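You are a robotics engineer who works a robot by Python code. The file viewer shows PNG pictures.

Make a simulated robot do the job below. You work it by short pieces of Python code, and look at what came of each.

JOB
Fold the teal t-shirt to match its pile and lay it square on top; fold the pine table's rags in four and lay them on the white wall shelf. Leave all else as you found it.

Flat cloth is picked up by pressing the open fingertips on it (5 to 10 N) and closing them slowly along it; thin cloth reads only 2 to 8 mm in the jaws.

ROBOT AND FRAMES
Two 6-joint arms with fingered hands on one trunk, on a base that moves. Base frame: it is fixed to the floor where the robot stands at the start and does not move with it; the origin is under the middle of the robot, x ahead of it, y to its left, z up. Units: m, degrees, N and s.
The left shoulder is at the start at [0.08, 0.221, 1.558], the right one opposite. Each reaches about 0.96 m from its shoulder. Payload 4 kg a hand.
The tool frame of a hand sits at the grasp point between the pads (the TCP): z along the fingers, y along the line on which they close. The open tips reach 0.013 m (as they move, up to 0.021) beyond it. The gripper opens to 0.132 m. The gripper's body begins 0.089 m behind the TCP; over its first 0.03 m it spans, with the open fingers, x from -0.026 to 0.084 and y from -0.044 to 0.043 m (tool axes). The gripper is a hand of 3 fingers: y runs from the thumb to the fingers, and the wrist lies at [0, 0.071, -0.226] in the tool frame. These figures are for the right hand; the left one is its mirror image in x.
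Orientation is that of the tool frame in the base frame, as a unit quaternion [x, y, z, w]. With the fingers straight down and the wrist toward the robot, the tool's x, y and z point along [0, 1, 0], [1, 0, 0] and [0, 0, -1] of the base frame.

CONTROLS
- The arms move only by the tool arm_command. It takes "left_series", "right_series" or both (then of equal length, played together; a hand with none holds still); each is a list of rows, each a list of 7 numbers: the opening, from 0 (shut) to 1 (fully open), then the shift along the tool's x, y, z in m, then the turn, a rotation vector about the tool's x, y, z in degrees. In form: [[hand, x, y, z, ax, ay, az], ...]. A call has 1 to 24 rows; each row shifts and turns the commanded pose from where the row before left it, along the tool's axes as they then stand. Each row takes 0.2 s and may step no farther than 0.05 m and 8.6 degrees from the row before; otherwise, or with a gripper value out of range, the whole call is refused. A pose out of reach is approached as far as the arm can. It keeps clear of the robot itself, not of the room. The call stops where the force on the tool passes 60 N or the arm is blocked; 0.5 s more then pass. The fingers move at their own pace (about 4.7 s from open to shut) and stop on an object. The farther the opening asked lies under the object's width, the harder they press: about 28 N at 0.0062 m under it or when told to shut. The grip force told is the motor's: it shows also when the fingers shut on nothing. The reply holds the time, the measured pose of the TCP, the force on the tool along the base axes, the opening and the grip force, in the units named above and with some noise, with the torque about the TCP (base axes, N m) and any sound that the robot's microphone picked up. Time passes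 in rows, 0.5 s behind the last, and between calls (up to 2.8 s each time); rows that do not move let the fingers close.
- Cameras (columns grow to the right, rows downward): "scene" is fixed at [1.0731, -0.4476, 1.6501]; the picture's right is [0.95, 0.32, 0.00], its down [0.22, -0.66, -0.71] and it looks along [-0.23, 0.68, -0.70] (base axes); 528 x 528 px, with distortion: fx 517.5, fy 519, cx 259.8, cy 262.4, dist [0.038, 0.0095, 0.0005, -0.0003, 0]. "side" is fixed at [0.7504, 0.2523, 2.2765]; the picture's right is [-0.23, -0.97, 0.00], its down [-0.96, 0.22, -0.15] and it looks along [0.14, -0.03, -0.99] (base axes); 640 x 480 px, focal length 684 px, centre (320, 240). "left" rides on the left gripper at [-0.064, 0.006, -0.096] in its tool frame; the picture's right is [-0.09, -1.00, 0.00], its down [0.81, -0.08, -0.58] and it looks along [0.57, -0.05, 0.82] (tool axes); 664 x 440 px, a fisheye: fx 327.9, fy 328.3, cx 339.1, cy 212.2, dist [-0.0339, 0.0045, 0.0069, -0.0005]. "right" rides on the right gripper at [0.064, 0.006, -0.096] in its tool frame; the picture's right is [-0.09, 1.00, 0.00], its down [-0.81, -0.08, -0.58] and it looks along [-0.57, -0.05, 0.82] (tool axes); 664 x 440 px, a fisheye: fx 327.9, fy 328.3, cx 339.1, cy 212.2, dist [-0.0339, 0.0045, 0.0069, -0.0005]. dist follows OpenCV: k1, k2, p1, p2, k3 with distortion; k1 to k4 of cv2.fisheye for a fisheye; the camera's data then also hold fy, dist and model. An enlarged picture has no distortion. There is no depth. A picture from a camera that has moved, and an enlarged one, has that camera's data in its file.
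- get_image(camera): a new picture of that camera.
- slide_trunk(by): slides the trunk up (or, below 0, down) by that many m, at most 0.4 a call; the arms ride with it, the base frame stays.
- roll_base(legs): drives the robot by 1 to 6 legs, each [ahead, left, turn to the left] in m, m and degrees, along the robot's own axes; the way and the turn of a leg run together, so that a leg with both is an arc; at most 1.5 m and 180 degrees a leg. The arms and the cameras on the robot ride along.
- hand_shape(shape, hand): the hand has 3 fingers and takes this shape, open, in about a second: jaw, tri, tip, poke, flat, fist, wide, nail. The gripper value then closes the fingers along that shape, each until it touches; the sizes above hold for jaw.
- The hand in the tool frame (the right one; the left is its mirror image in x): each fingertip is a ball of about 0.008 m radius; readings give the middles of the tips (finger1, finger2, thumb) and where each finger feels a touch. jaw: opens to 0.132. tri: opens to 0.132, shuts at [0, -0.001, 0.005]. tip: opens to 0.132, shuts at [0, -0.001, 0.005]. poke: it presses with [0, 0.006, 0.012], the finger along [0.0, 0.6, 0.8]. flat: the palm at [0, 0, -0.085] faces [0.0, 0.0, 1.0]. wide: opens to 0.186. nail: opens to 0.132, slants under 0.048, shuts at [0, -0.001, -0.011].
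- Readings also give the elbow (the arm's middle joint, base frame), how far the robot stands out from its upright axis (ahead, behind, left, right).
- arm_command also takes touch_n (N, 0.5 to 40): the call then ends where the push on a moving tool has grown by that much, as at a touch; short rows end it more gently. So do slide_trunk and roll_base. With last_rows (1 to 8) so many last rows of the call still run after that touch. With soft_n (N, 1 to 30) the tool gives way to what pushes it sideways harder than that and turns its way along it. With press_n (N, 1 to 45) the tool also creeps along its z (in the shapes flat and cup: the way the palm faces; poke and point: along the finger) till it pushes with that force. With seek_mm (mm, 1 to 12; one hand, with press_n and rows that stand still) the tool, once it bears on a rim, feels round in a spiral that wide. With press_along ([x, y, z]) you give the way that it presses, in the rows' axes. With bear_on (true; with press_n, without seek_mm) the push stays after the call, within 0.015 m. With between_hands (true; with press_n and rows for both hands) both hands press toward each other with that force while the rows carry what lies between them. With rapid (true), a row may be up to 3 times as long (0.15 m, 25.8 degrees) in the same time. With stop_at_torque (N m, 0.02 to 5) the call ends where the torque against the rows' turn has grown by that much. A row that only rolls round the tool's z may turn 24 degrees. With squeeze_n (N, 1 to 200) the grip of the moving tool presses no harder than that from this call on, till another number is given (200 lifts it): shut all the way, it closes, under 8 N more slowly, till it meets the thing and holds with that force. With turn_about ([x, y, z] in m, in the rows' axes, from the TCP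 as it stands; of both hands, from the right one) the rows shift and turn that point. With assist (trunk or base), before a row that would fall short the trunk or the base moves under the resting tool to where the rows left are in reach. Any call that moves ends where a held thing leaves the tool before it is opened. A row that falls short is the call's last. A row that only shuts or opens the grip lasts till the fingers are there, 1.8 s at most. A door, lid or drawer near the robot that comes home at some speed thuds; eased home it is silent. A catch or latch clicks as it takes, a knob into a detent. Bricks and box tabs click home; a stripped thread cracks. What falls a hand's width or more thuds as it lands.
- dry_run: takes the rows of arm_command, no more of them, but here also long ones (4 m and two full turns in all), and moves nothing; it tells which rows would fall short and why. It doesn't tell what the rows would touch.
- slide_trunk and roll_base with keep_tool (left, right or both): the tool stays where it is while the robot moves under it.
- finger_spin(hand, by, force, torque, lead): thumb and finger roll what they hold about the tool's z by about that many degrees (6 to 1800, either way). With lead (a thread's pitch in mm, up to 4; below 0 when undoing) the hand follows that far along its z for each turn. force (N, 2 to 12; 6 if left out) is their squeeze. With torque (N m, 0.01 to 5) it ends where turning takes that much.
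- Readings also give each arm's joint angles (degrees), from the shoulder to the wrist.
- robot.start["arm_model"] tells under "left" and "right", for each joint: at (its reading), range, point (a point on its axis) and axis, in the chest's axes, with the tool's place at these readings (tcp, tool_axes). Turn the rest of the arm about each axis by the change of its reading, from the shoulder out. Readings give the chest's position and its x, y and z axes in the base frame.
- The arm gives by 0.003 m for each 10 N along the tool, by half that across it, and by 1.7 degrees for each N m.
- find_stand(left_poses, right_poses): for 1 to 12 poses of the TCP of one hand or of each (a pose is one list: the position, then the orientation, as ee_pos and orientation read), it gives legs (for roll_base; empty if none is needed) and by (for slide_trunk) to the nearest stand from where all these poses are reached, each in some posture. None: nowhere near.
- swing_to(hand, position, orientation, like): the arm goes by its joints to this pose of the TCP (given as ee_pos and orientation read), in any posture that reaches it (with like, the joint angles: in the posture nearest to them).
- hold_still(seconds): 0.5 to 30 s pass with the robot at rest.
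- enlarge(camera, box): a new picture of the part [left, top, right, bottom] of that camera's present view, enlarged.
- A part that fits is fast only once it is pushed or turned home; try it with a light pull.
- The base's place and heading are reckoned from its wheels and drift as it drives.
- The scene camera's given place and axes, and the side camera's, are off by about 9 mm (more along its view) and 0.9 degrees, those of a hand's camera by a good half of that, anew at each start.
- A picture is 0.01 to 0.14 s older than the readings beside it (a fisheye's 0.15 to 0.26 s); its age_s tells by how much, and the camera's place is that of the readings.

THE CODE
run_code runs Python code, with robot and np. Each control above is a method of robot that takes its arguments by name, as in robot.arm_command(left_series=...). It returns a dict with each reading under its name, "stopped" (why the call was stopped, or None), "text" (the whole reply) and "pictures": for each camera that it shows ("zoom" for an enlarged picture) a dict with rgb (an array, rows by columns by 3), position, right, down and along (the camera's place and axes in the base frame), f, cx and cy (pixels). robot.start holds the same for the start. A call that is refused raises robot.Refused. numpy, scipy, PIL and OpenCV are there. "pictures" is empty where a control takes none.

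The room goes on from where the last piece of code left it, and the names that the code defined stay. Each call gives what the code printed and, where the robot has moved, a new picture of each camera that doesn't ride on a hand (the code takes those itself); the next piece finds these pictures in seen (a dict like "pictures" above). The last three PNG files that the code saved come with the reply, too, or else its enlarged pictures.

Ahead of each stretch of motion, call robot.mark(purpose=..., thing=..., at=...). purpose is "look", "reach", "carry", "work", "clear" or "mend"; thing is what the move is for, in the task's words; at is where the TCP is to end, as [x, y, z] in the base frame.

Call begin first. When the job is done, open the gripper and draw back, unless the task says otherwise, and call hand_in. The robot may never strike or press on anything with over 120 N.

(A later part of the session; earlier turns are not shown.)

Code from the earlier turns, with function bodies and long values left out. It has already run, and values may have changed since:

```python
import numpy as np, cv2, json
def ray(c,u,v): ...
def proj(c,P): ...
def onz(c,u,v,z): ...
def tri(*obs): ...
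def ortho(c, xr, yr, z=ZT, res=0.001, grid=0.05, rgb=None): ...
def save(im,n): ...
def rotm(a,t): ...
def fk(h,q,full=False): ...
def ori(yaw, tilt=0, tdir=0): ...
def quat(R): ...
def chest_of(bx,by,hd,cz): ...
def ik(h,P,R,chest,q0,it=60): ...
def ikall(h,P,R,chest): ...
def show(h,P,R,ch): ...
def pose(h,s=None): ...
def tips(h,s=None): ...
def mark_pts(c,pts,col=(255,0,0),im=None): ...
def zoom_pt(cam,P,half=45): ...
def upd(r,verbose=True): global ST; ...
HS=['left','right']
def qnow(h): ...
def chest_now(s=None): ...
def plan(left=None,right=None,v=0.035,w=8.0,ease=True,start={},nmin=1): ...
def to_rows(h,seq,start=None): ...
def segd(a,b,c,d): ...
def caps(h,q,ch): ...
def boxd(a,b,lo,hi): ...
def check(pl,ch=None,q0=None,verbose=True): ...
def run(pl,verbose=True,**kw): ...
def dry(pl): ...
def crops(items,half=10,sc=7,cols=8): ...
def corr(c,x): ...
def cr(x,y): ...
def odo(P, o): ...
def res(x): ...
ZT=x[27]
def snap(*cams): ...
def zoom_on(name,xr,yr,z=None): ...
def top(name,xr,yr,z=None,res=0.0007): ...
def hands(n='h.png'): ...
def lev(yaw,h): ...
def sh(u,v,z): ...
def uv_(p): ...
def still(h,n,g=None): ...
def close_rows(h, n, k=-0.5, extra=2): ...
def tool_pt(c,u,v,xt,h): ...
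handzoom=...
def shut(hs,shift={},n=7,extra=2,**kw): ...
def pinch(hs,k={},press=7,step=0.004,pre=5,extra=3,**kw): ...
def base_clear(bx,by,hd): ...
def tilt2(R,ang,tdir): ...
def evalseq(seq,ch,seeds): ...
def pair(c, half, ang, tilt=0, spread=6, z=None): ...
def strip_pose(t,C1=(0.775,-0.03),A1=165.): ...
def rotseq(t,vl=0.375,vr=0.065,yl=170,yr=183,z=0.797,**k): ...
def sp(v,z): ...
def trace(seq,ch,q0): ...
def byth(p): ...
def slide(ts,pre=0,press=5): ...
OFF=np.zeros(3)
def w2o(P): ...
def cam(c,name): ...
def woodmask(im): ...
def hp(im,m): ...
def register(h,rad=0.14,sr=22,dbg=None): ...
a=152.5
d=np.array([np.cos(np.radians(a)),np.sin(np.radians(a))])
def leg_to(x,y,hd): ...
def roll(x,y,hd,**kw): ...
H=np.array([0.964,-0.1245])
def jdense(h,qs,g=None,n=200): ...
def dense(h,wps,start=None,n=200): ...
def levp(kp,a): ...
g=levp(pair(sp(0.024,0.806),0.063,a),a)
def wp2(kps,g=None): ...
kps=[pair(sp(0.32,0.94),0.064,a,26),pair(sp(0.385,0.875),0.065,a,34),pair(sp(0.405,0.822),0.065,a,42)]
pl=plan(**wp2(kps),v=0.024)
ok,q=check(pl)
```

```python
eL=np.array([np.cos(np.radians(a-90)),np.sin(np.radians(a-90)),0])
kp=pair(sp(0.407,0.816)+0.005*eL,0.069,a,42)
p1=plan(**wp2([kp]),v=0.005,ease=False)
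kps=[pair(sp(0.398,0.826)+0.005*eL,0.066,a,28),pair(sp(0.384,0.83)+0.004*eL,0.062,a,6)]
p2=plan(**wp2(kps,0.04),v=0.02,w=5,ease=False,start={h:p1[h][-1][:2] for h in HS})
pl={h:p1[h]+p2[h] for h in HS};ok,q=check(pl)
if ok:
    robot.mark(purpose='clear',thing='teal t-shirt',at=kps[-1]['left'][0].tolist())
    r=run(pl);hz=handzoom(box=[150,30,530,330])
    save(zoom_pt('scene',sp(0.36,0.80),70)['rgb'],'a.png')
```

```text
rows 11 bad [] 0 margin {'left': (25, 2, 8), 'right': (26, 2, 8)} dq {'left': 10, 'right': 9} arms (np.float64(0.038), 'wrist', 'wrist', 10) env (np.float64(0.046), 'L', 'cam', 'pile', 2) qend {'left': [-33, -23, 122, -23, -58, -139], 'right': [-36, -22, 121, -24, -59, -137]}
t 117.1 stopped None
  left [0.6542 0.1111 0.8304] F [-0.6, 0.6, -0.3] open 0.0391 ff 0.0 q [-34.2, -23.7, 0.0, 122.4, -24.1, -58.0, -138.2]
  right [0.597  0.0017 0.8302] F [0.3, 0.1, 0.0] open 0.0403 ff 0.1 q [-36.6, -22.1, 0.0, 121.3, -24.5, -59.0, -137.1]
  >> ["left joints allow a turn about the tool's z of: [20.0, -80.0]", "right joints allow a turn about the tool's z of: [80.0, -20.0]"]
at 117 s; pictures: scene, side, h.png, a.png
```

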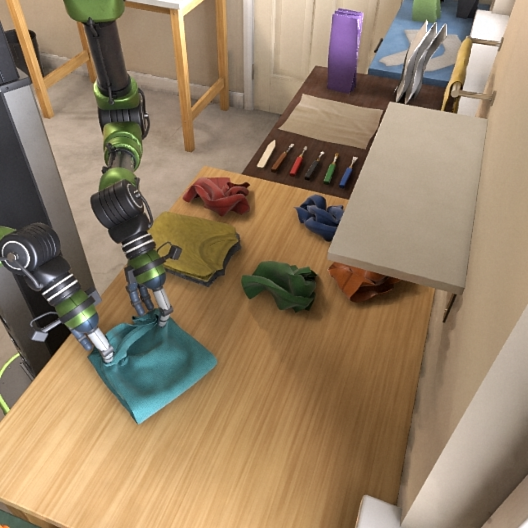

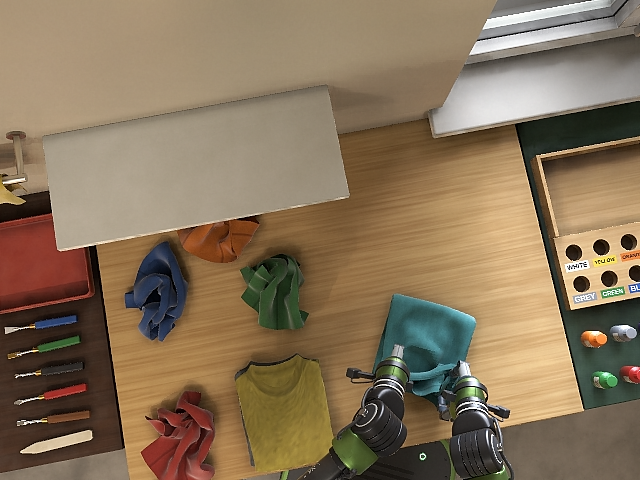

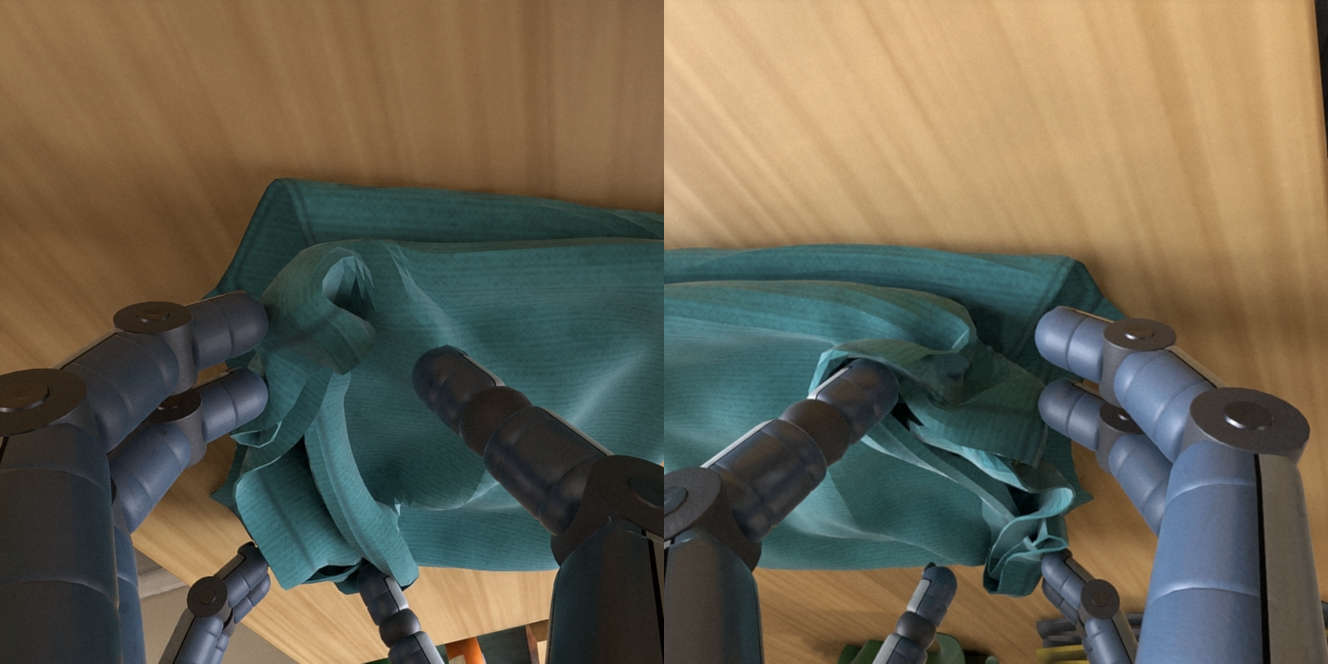

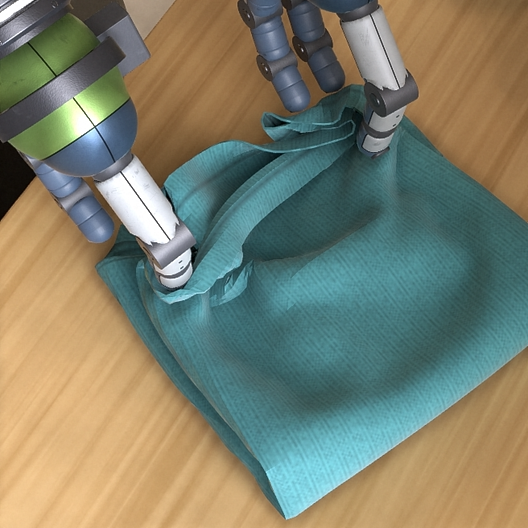

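```python
def sv(u,v,z): return sp(v,z)+u*eL
def tpose(s,u,v,z,tilt=0,spread=12,op=0.04):
    R=pair([0,0,0],0,a,tilt,spread)['left' if s>0 else 'right'][1]
    return (sv(s*u,v,z)-R@np.array([0,-(op/2+0.009),0.004]),R)
print([(round((tips(h)[2][:2]-H)@d,3),round((tips(h)[2][:2]-H)@eL[:2],3),tips(h)[2][2]) for h in HS])
Rw=[tpose(-1,0.057,0.362,0.852,4,8),tpose(-1,0.052,0.325,0.848,-5),tpose(-1,0.052,0.322,0.820,-8),tpose(-1,0.054,0.37,0.813,-8),tpose(-1,0.056,0.435,0.806,-8),tpose(-1,0.058,0.445,0.845,-4)]
Lw=[tpose(1,0.064,0.352,0.83,4,8),tpose(1,0.058,0.342,0.83,-5),tpose(1,0.056,0.34,0.818,-8),tpose(1,0.058,0.375,0.812,-8),tpose(1,0.06,0.435,0.806,-8),tpose(1,0.062,0.445,0.845,-4)]
pl=plan(left=Lw,right=Rw,v=0.014,w=5);ok,q=check(pl)
if ok:
    robot.mark(purpose='work',thing='teal t-shirt',at=Lw[-2][0].tolist())
    r=run(pl);hz=handzoom(box=[200,30,640,400])
    save(zoom_pt('scene',sp(0.36,0.80),75)['rgb'],'a.png');save(top('side',(0.5,0.9),(-0.2,0.22),res=0.0005),'b.png')
```

```text
[(np.float64(0.354), np.float64(0.066), np.float64(0.8301504839308536)), (np.float64(0.355), np.float64(-0.057), np.float64(0.828489470786381))]
rows 20 bad [] 0 margin {'left': (15, 2, 19), 'right': (16, 2, 18)} dq {'left': 5, 'right': 5} arms (np.float64(0.04), 'wrist', 'wrist', 0) env (np.float64(0.068), 'L', 'cam', 'pile', 15) qend {'left': [-37, -32, 132, -15, -66, -136], 'right': [-39, -30, 131, -15, -67, -135]}
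t 121.6 stopped None
  left [0.5732 0.1501 0.8517] F [0.0, 0.9, -0.8] open 0.0391 ff 0.1 q [-37.5, -32.0, 0.0, 132.5, -14.8, -66.2, -135.2]
  right [0.5169 0.042  0.8503] F [-0.1, 0.3, 0.1] open 0.0407 ff 0.2 q [-40.6, -30.8, 0.0, 131.5, -16.8, -66.9, -132.8]
  >> ["left joints allow a turn about the tool's z of: [20.0, -60.0]", "right joints allow a turn about the tool's z of: [60.0, -20.0]"]
at 122 s; pictures: scene, side, h.png, a.png, b.png
```

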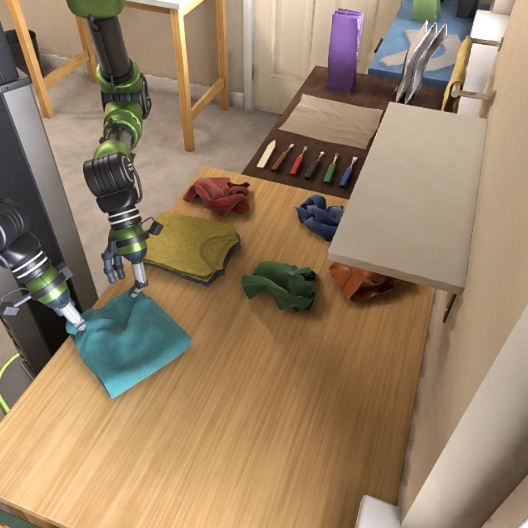

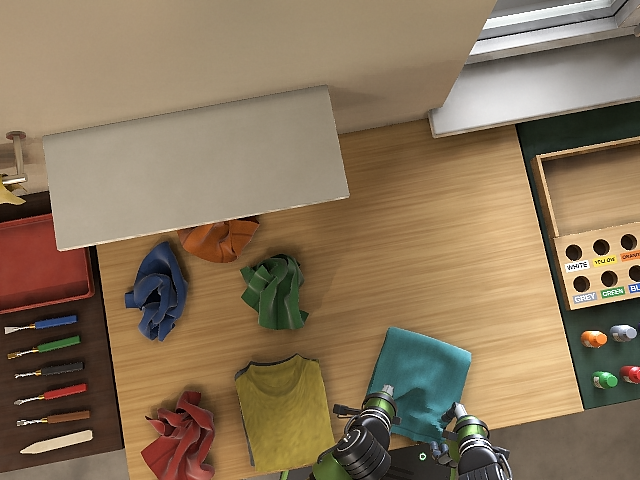

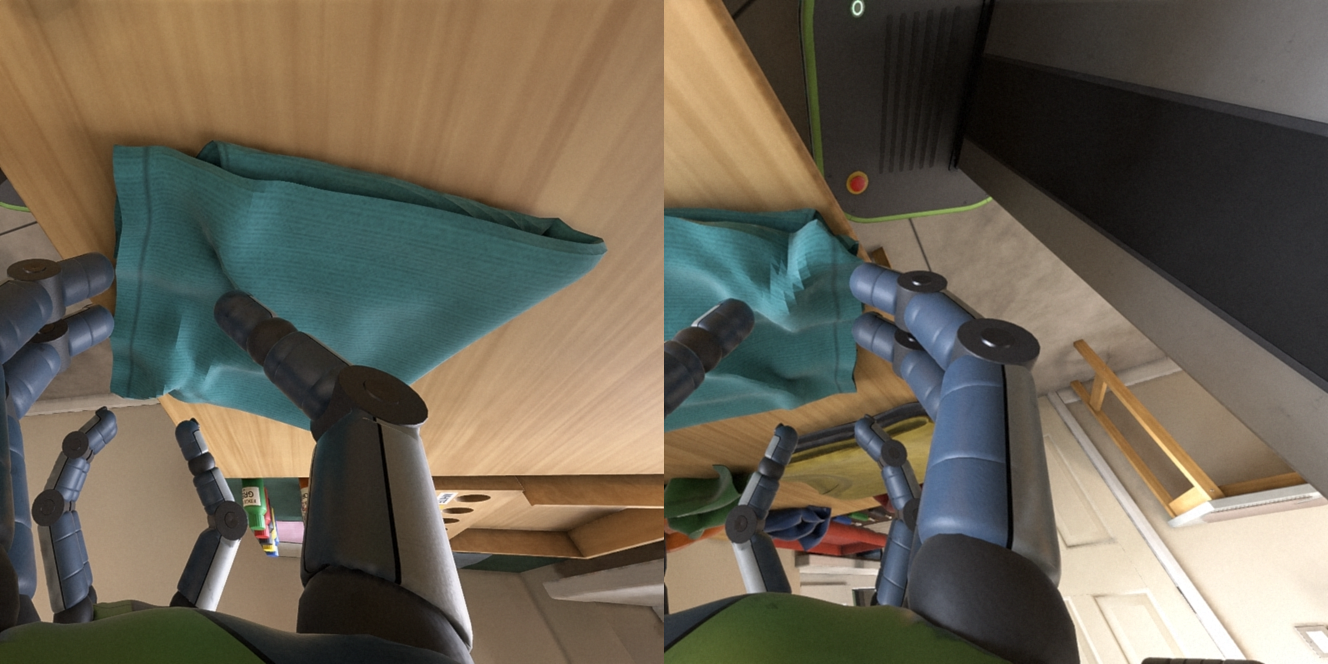

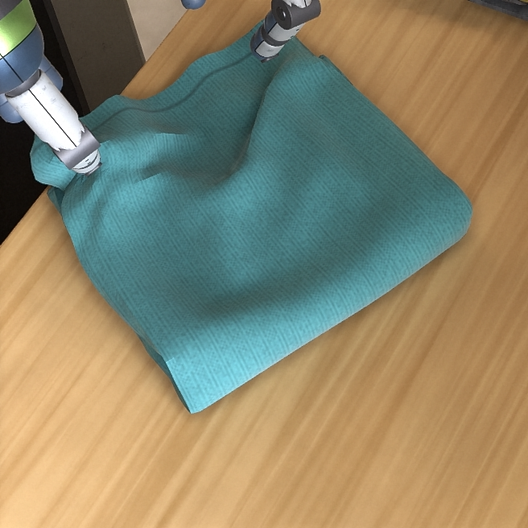

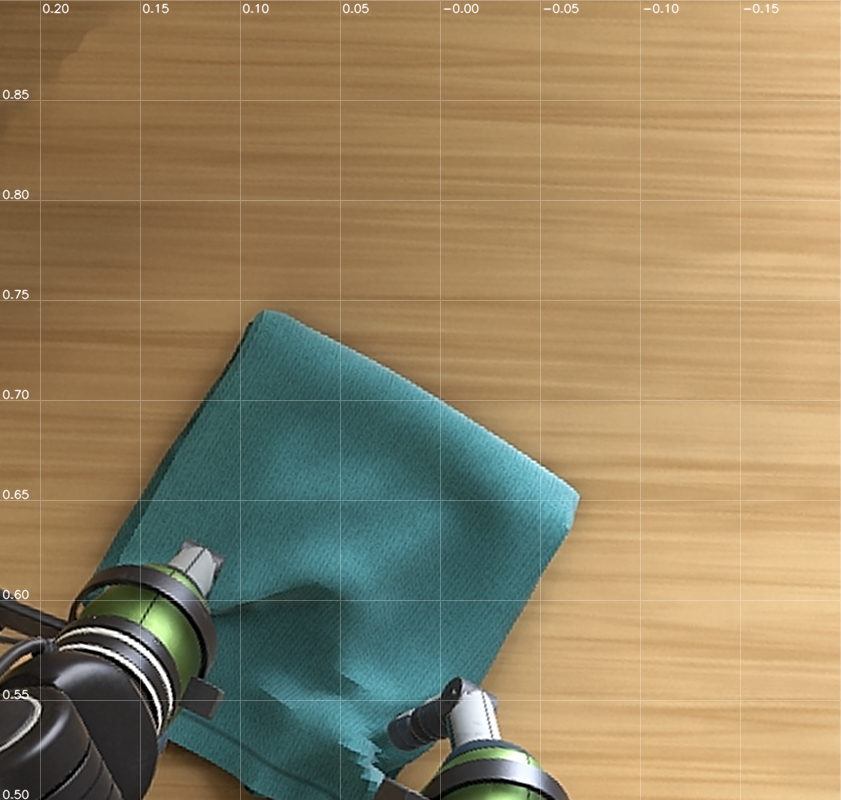

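```python
zS=cam(zoom_pt('scene',sp(0.36,0.80),75),'scene')
def uvz(p): return np.array([(p[:2]-H)@eL[:2],(p[:2]-H)@d,p[2]]).round(3)
for n,o in {'shoulderL':[(hz['left'],213,143),(zS,322,56)],'hemL':[(hz['left'],113,147),(hz['right'],855-664,392)],'foldL':[(hz['left'],606,248),(zS,472,212)],'shoulderR':[(hz['right'],818-664,210),(zS,48,188)]}.items():
    p,e=tri(*o);print(n,p,uvz(p),e)
print('foldR',uvz(onz(zS,192,412,ZT+0.006)),uvz(np.array([0.652,-0.069,0.79])),uvz(np.array([0.745,0.088,0.79])))
z=zoom_on('side',(0.47,0.8),(0.2,0.5),0.82);save(ortho(z,(0.47,0.8),(0.2,0.5),0.815,res=0.0005),'c.png')
zP=cam(zoom_pt('scene',[0.63,0.35,0.81],65),'scene');save(np.hstack([zP['rgb'][:480],z['rgb']]),'a.png');zPs=z
save(robot.enlarge(camera='right',box=[280,230,420,350])['pictures']['zoom']['rgb'],'b.png')
```

```text
shoulderL [0.6023 0.1809 0.7854] [0.104 0.462 0.785] [0.0011, 0.0011]
hemL [0.5641 0.1977 0.7957] [0.101 0.504 0.796] [0.0004, 0.0004]
foldL [0.748  0.0894 0.8072] [0.09  0.29  0.807] [0.0013, 0.0013]
shoulderR [0.4993 0.0347 0.7886] [-0.073  0.486  0.789] [0.0007, 0.0007]
foldR [-0.093  0.302  0.788] [-0.095  0.302  0.79 ] [0.087 0.292 0.79 ]
at 122 s; pictures: c.png, a.png, b.png
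```

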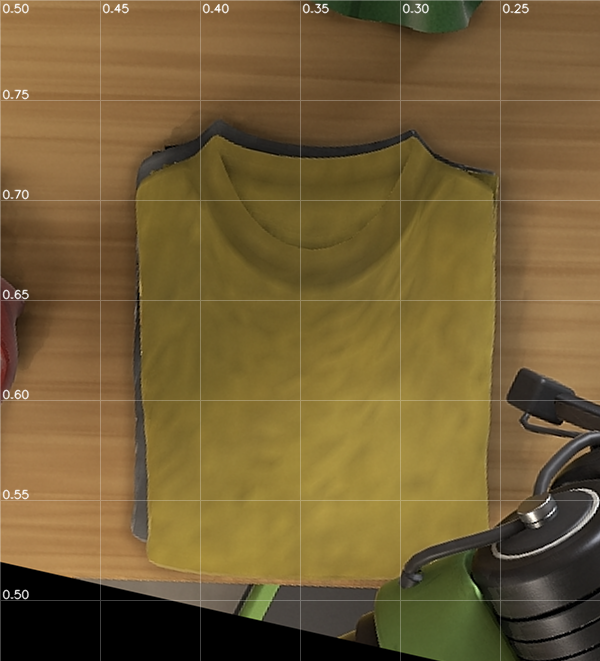

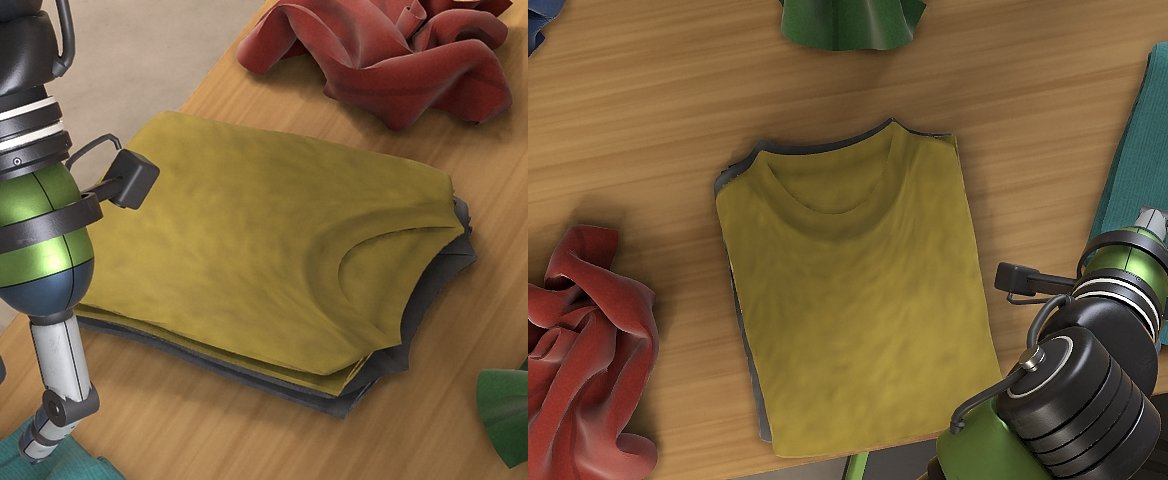

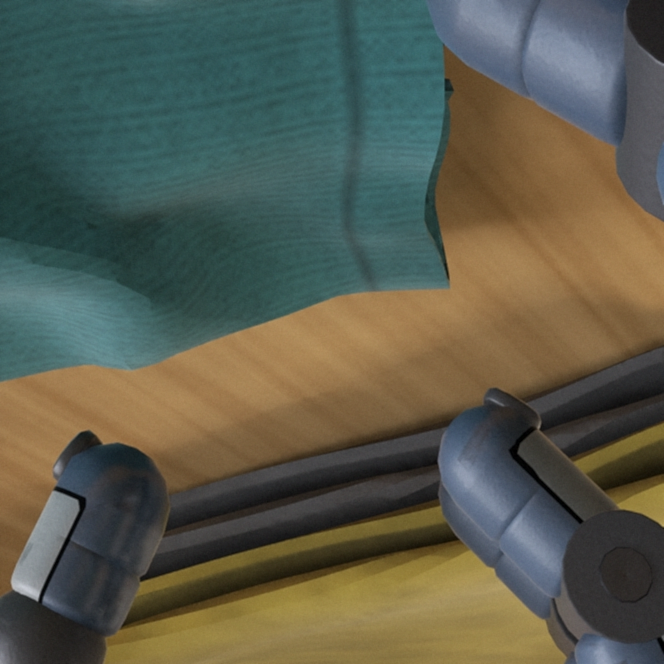

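```python
for n,o in {'neckR':[(zPs,365,123),(zP,400,343)],'neckL':[(zPs,235,153),(zP,461,228)],'nearL':[(zPs,250,456),(zP,160,113)],'shR':[(zPs,428,143),(zP,332,374)]}.items(): print(n,*tri(*o))
Fm=sv(-0.0035,0.2965,0)[:2];a=148.0;d=np.array([np.cos(np.radians(a)),np.sin(np.radians(a))]);H=Fm.copy();eL=np.array([np.cos(np.radians(a-90)),np.sin(np.radians(a-90)),0])
print(Fm)
kps=[pair(sp(0.10,0.862),0.062,a,0,8),pair(sp(0.02,0.845),0.063,a,0,6),pair(sp(0.011,0.815),0.063,a,0,6)]
pl=plan(**wp2(kps,0.026),v=0.025);ok,q=check(pl)
if ok:
    robot.mark(purpose='reach',thing='teal t-shirt',at=kps[-1]['left'][0].tolist())
    r=run(pl);hz=handzoom(box=[150,30,530,330])
    save(zoom_pt('scene',sp(0.03,0.80),65)['rgb'],'a.png')
```

```text
neckR [0.7314 0.2941 0.8093] [0.0011, 0.0011]
neckL [0.7311 0.3918 0.8114] [0.0011, 0.0011]
nearL [0.5192 0.4248 0.8139] [0.0008, 0.0008]
shR [0.7078 0.2522 0.8178] [0.0016, 0.0016]
[0.6994 0.0093]
rows 10 bad [] 0 margin {'left': (14, 5, 7), 'right': (16, 2, 0)} dq {'left': 5, 'right': 4} arms (np.float64(0.034), 'wrist', 'wrist', 7) env (np.float64(0.089), 'L', 'fing', 'pile', 0) qend {'left': [-23, -8, 109, -9, -61, -157], 'right': [-26, -9, 110, -16, -63, -145]}
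t 124.9 stopped None
  left [0.7232 0.0683 0.8154] F [-0.3, 0.6, -0.1] open 0.0258 ff 0.1 q [-23.4, -9.2, 0.0, 109.8, -9.2, -61.0, -156.9]
  right [ 0.6569 -0.0379  0.8144] F [0.1, -0.4, 1.0] open 0.0262 ff 0.2 q [-26.4, -9.7, 0.0, 110.2, -16.3, -63.7, -145.2]
  >> ["left joints allow a turn about the tool's z of: [10.0, -90.0]", "right joints allow a turn about the tool's z of: [80.0, -20.0]"]
at 125 s; pictures: scene, side, h.png, a.png
```

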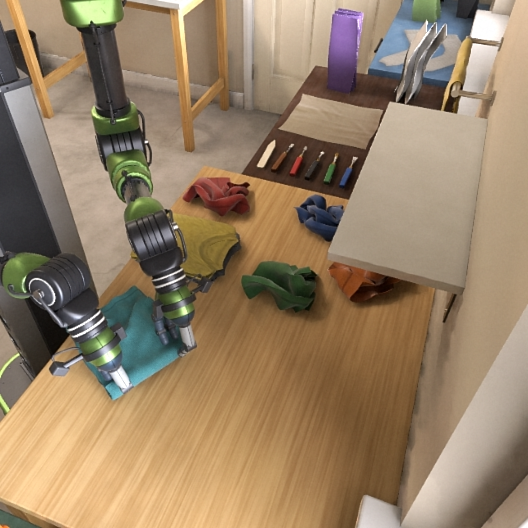

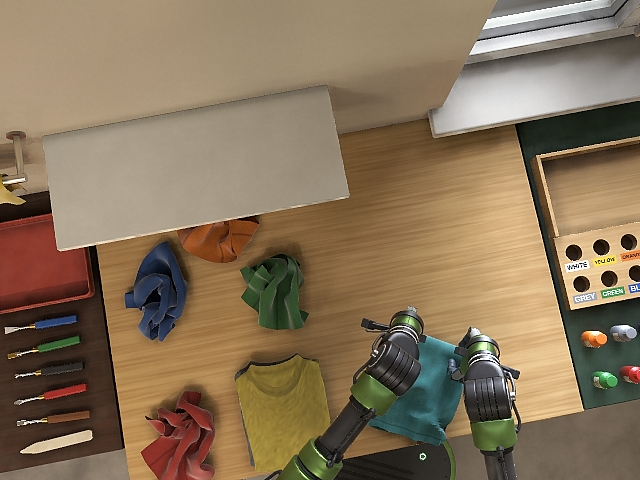

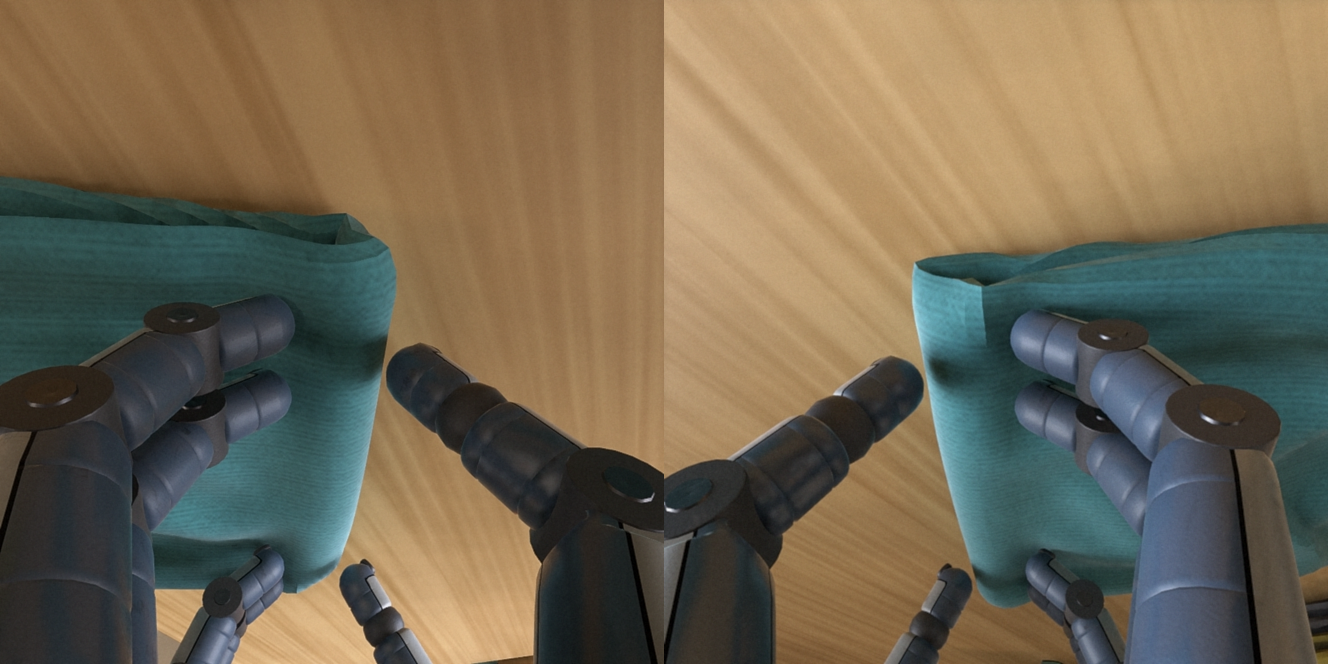

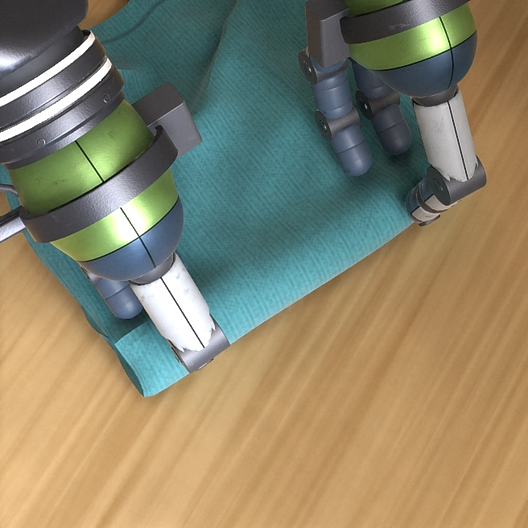

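```python
g=pair(sp(0.011,0.805),0.063,a,-4,6)
r=run(plan(left=[g['left']],right=[g['right']],v=0.012),verbose=False)
robot.mark(purpose='work',thing='teal t-shirt',at=g['left'][0].tolist())
r=pinch(HS,pre=6,press=8)
hz=handzoom(box=[150,30,530,330])
save(zoom_pt('scene',sp(0.05,0.80),75)['rgb'],'a.png')
```

```text
>> ["left joints allow a turn about the tool's z of: [10.0, -90.0]", "right joints allow a turn about the tool's z of: [80.0, -20.0]"]
t 129.8 stopped None
  left [0.7214 0.0684 0.7992] F [-1.5, 0.5, 8.1] open 0.0144 ff 27.5 q [-22.6, -6.7, 0.0, 105.4, -7.2, -63.3, -157.9]
  right [ 0.6559 -0.0368  0.8   ] F [-1.9, 0.9, 8.6] open 0.0133 ff 27.7 q [-25.5, -7.9, 0.0, 106.7, -14.3, -64.7, -146.2]
left [[-0.0122, 0.0114, 0.004], [0.0127, 0.0112, 0.003], [-0.0001, -0.0076, -0.0004]]
right [[0.012, 0.0099, 0.0029], [-0.012, 0.01, 0.0038], [0.0007, -0.0075, 0.0006]]
at 130 s; pictures: scene, side, h.png, a.png
```

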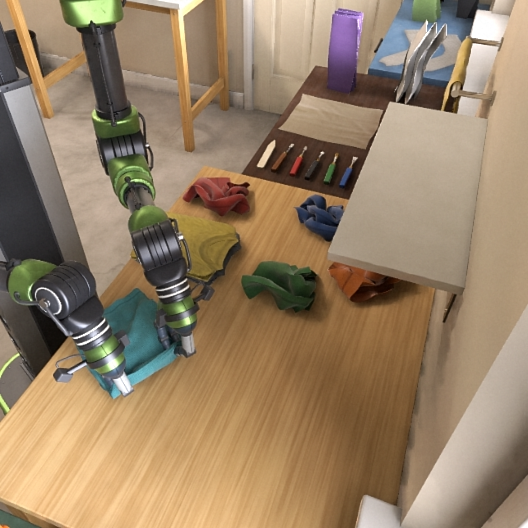

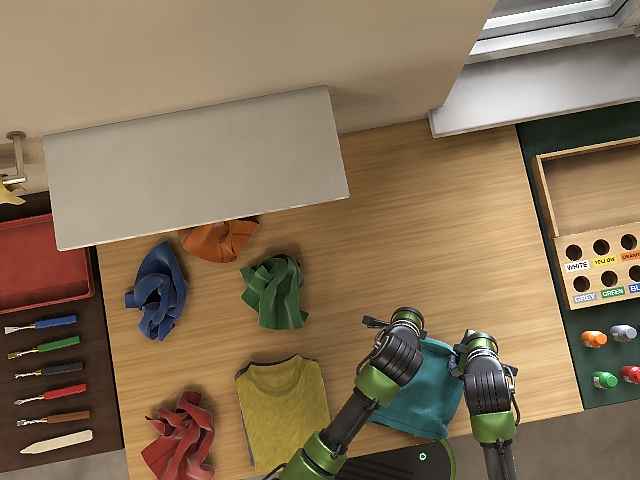

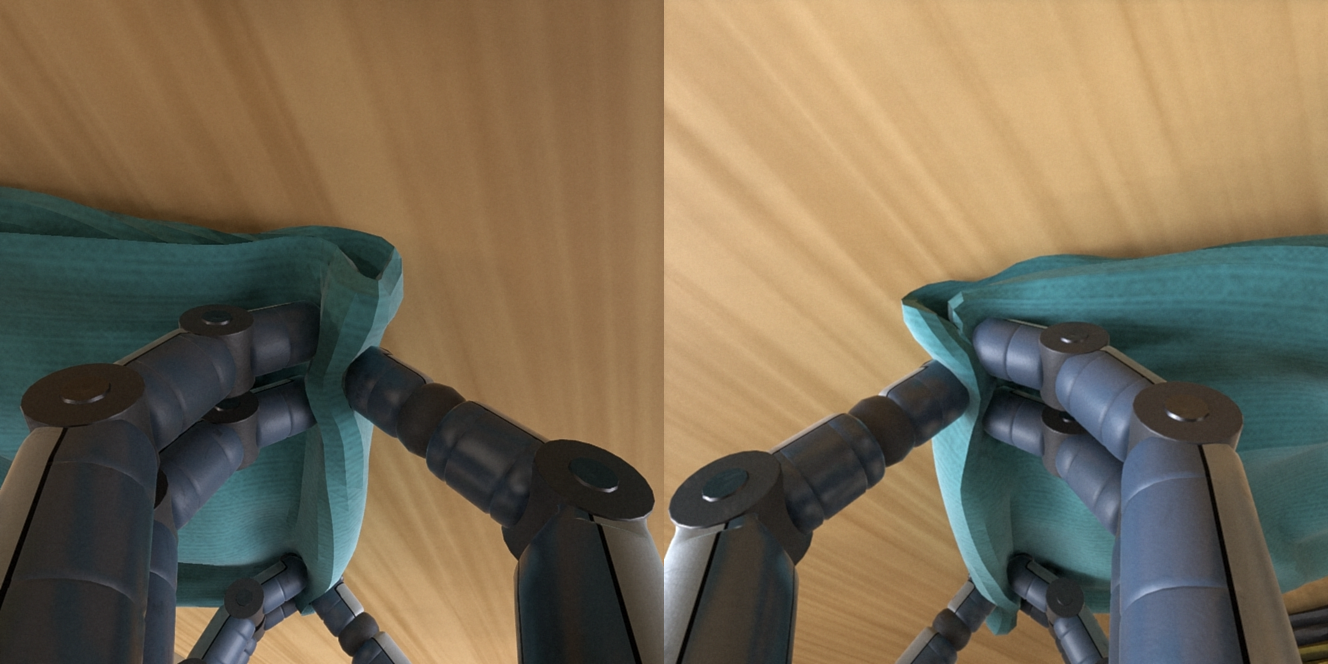

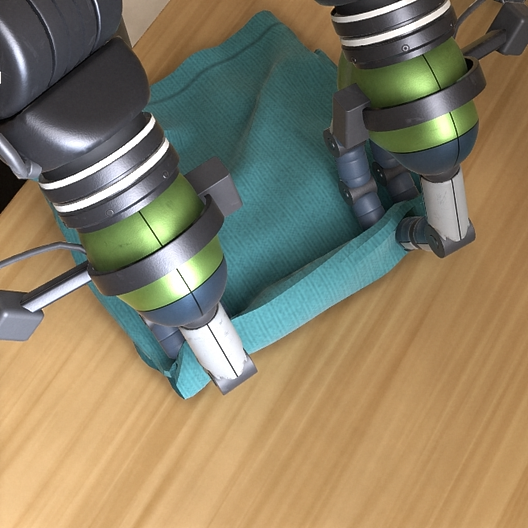

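```python
PY=0.3415;stP=(0.165,PY,0.0)
lay=[pair([0.715,PY,1.06],0.064,180,10),pair([0.70,PY,1.015],0.064,180,15),pair([0.62,PY,0.96],0.064,180,32),pair([0.555,PY,0.89],0.064,180,48),pair([0.532,PY,0.838],0.064,180,60)]
trace(lay,chest_of(*stP,1.51),{h:qnow(h) for h in HS})
kps=[pair(sp(0.0,0.86),0.0635,a,0,6),pair(sp(-0.04,0.92),0.064,a,4,6),pair(sp(-0.10,0.955),0.064,a,8,6)]
pl=plan(**wp2(kps),v=0.022);ok,q=check(pl)
if ok:
    robot.mark(purpose='carry',thing='teal t-shirt',at=[0.532,PY,0.838])
    r=run(pl)
    if not r['stopped']: r=upd(robot.slide_trunk(by=0.12))
    hands();save(zoom_pt('scene',sp(-0.1,0.96),100)['rgb'],'a.png')
```

```text
l [0.715 0.406 1.06 ] [ -20    4  114  -12  -69 -159] e0.000 r [0.715 0.278 1.06 ] [ -20    4  114  -12  -69 -159] e0.000 (0.034, 'wrist', 'wrist') (0.266, 'palm', 'shelf')
 l [0.7   0.406 1.015] [ -22   -3  112  -16  -57 -154] e0.000 r [0.7   0.278 1.015] [ -22   -3  112  -16  -57 -154] e0.000 (0.035, 'wrist', 'wrist') (0.258, 'palm', 'grag')
 l [0.62  0.406 0.96 ] [ -34  -22  112  -56  -34 -114] e0.000 r [0.62  0.278 0.96 ] [ -34  -22  112  -56  -34 -114] e0.000 (0.058, 'wrist', 'wrist') (0.19, 'palm', 'pile')
 l [0.555 0.406 0.89 ] [ -55  -27   93 -106  -53  -58] e0.000 r [0.555 0.278 0.89 ] [ -55  -27   93 -106  -53  -58] e0.000 (0.058, 'wrist', 'wrist') (0.107, 'palm', 'pile')
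 l [0.532 0.406 0.838] [ -67  -19   68 -116  -77  -40] e0.000 r [0.532 0.278 0.838] [ -67  -19   68 -116  -77  -40] e0.000 (0.045, 'wrist', 'wrist') (0.066, 'palm', 'pile')
rows 12 bad [] 0 margin {'left': (8, 5, 10), 'right': (16, 5, 10)} dq {'left': 3, 'right': 3} arms (np.float64(0.032), 'wrist', 'wrist', 0) env (np.float64(0.099), 'L', 'palm', 'table', 0) qend {'left': [-19, 8, 113, -7, -73, -164], 'right': [-20, 6, 115, -14, -75, -156]}
t 132.7 stopped None
  left [0.8182 0.0101 0.9517] F [-0.8, -0.2, -1.1] open 0.0129 ff 28.0 q [-19.5, 7.2, 0.0, 113.6, -7.4, -72.9, -163.8]
  right [ 0.7507 -0.0984  0.9514] F [0.3, 1.4, 0.0] open 0.0106 ff 28.0 q [-20.4, 5.9, 0.0, 115.3, -14.1, -75.0, -155.9]
  >> ["left joints allow a turn about the tool's z of: [0.0, -80.0]", "right joints allow a turn about the tool's z of: [70.0, -10.0]"]
t 134.7 stopped None
  left [0.8174 0.0102 1.0707] F [-0.1, -0.7, -1.2] open 0.0129 ff 27.9 q [-19.6, 7.0, 0.0, 113.5, -7.5, -72.7, -163.7]
  right [ 0.7503 -0.0984  1.0711] F [0.9, 1.1, 0.0] open 0.0106 ff 27.1 q [-20.4, 5.8, 0.0, 115.2, -14.1, -74.9, -155.9]
at 136 s; pictures: scene, side, h.png, a.png
```

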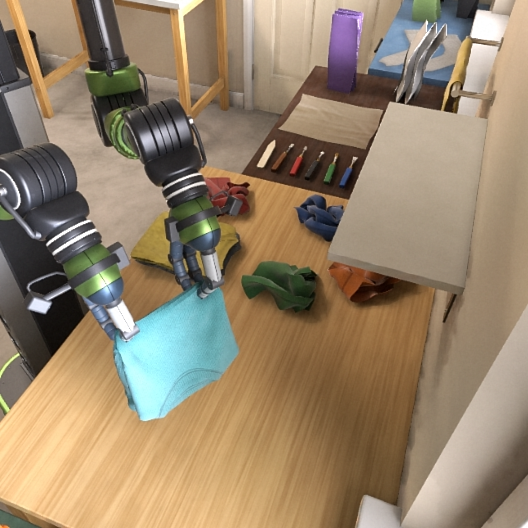

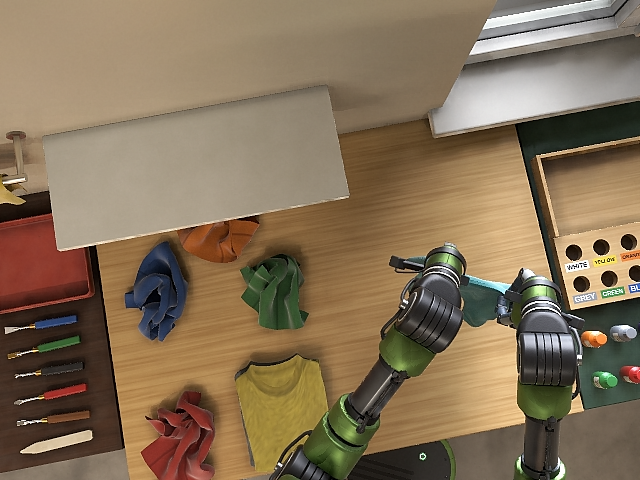

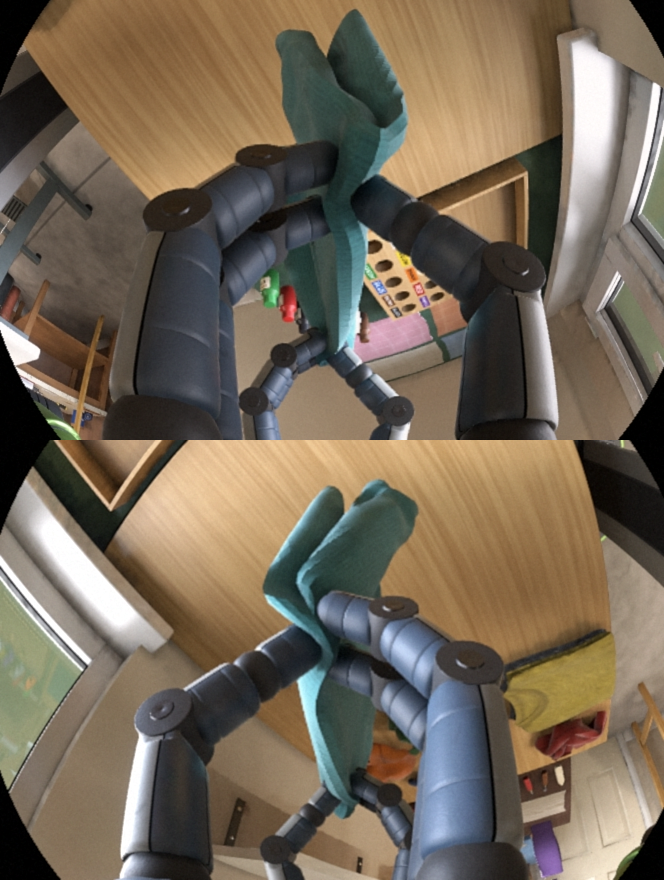

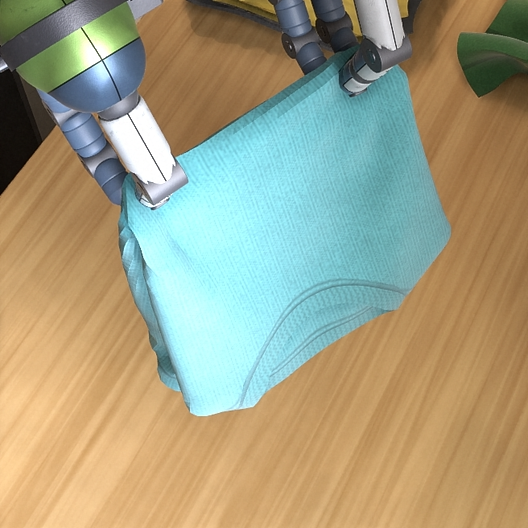

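```python
r=roll(0.165,0.347,0.5)
g=[register(h,0.25) for h in HS]
p=hands();c=(pose('left')[0]+pose('right')[0])/2
zS=cam(zoom_pt('scene',c-[0,0,0.13],85),'scene');save(zS['rgb'],'a.png')
```

```text
t 138.2 stopped None
  left [0.7154 0.4104 1.0717] F [-0.1, -1.2, -0.6] open 0.0118 ff 27.8 q [-19.6, 7.0, 0.0, 113.6, -7.4, -72.8, -163.7]
  right [0.7087 0.2832 1.0722] F [0.2, 1.1, -0.1] open 0.0103 ff 28.4 q [-20.5, 5.8, 0.0, 115.4, -14.2, -75.0, -155.9]
[0.1638, 0.3454, 1.0] []
left at [0.757  0.2718] odo-minus-fixed (np.float64(0.006), np.float64(0.001)) ncc 0.71 px 37758 row [0.58 0.61 0.63 0.65 0.68 0.71 0.7  0.64 0.61 0.6  0.59 0.57]
right at [0.7568 0.4121] odo-minus-fixed (np.float64(0.006), np.float64(0.006)) ncc 0.66 px 30333 row [0.51 0.57 0.63 0.65 0.66 0.63 0.59 0.57 0.56 0.55 0.53 0.49]
at 141 s; pictures: scene, side, h.png, a.png
```

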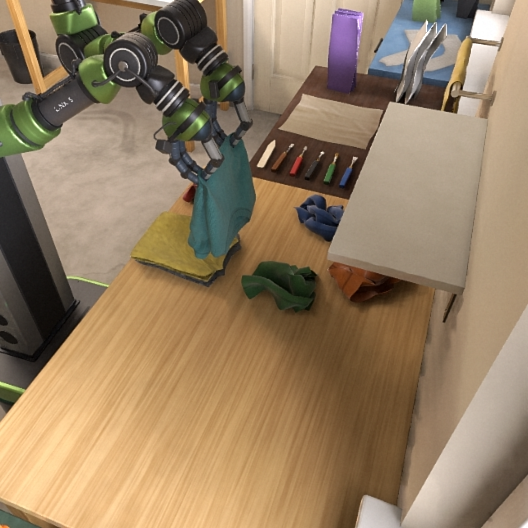

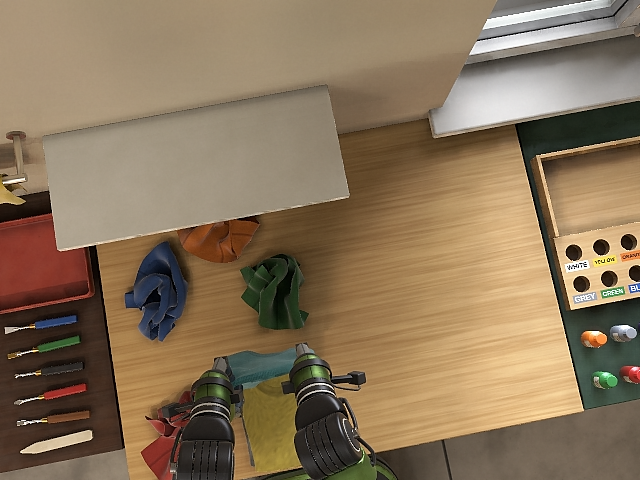

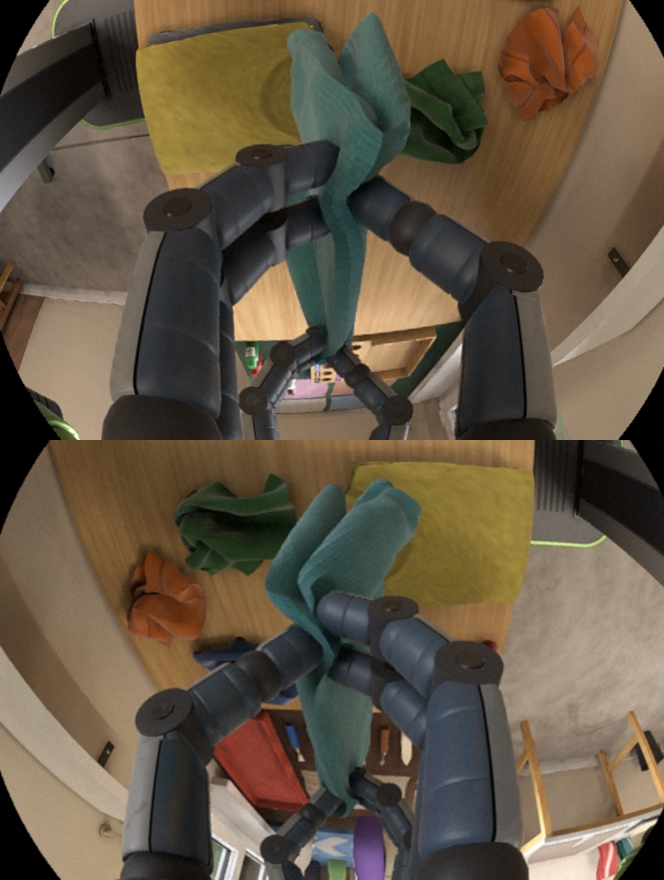

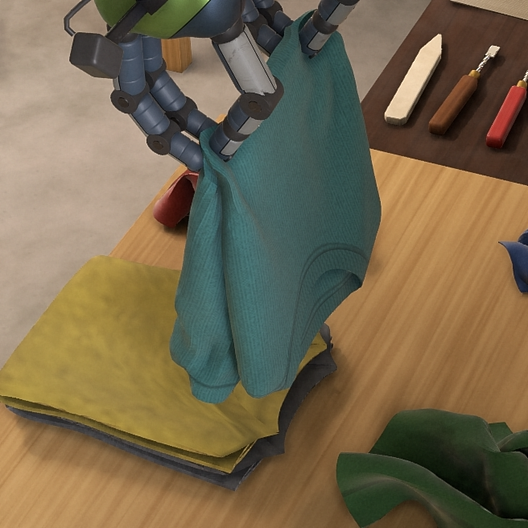

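```python
OFF[:]+=[0.006,0.003,0]
zS=cam(zoom_pt('scene',c-[0,0,0.13],85),'scene')
zl=cam(robot.enlarge(camera='left',box=[250,0,430,180])['pictures']['zoom'],'left');zr=cam(robot.enlarge(camera='right',box=[250,10,430,190])['pictures']['zoom'],'right')
save(np.hstack([zl['rgb'],zr['rgb']]),'b.png')
print('hemR',tri((zS,205,402),(p['right'],376,41)));print('shR',tri((zS,255,397),(p['right'],332,46)));print('shL',tri((zS,381,215),(p['left'],370,13)))
print('neckR?',onz(zS,290,388,0.87),onz(zS,362,285,0.87))
xr=(0.48,0.8);yr=(0.22,0.47)
save(np.hstack([ortho(p[h],xr,yr,0.812,0.0006) for h in HS]),'a.png')
```

```text
hemR (array([0.6943, 0.2696, 0.852 ]), [0.0015, 0.0015])
shR (array([0.7334, 0.2677, 0.871 ]), [0.0025, 0.0025])
shL (array([0.7611, 0.4552, 0.8993]), [0.0018, 0.0018])
neckR? [0.7542 0.2872 0.87  ] [0.7648 0.4074 0.87  ]
at 141 s; pictures: b.png, a.png
```

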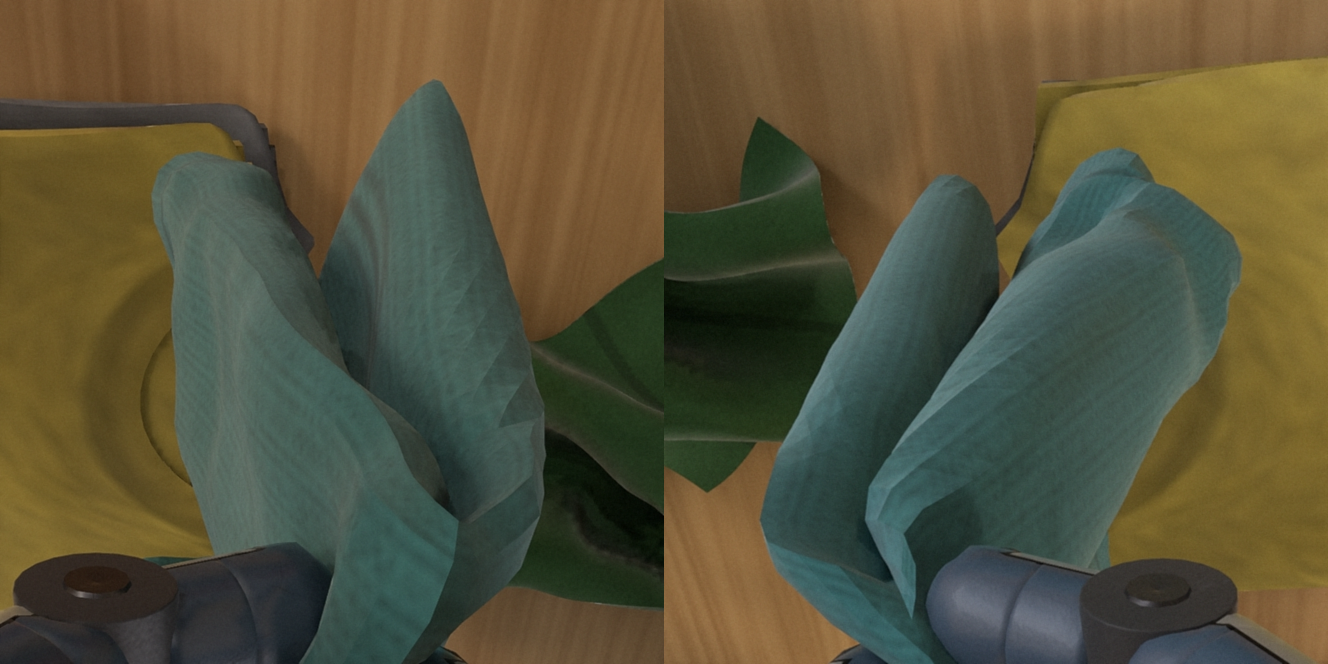

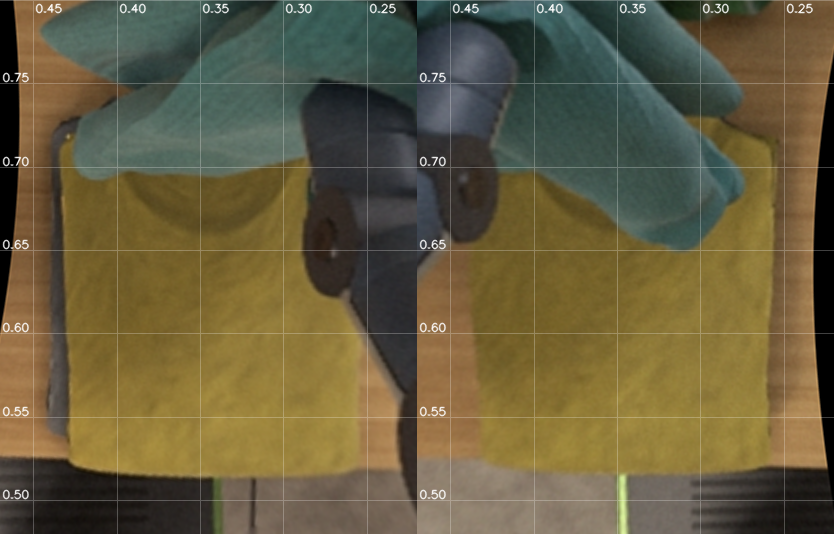

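```python
kps=[pair([0.738,0.339,1.045],0.063,180,10),pair([0.738,0.338,1.018],0.063,180,14),pair([0.70,0.339,0.992],0.063,180,22),pair([0.645,0.341,0.958],0.063,180,32)]
pl=plan(**wp2(kps),v=0.014,w=5);ok,q=check(pl)
if ok:
    r=run(pl);p=hands()
    save(zoom_pt('scene',[0.66,0.33,0.86],75)['rgb'],'a.png');save(top('side',(0.48,0.82),(0.18,0.5),0.825,res=0.0005),'b.png')
```

```text
rows 15 bad [] 0 margin {'left': (9, 5, 0), 'right': (12, 5, 3)} dq {'left': 7, 'right': 7} arms (np.float64(0.031), 'wrist', 'wrist', 1) env (np.float64(0.118), 'L', 'fing', 'pile', 14) qend {'left': [-32, -17, 108, -52, -32, -118], 'right': [-29, -19, 110, -52, -31, -119]}
t 144.2 stopped None
  left [0.6461 0.403  0.9575] F [0.2, 0.4, 0.0] open 0.0118 ff 28.3 q [-32.3, -17.4, 0.0, 108.6, -52.9, -32.3, -118.0]
  right [0.6459 0.277  0.9573] F [0.9, 0.6, -0.6] open 0.0091 ff 28.1 q [-29.5, -18.9, 0.0, 109.9, -51.9, -31.6, -118.8]
  >> ["left joints allow a turn about the tool's z of: [10.0, -320.0]", "right joints allow a turn about the tool's z of: [320.0, -10.0]"]
at 144 s; pictures: scene, side, h.png, a.png, b.png
```

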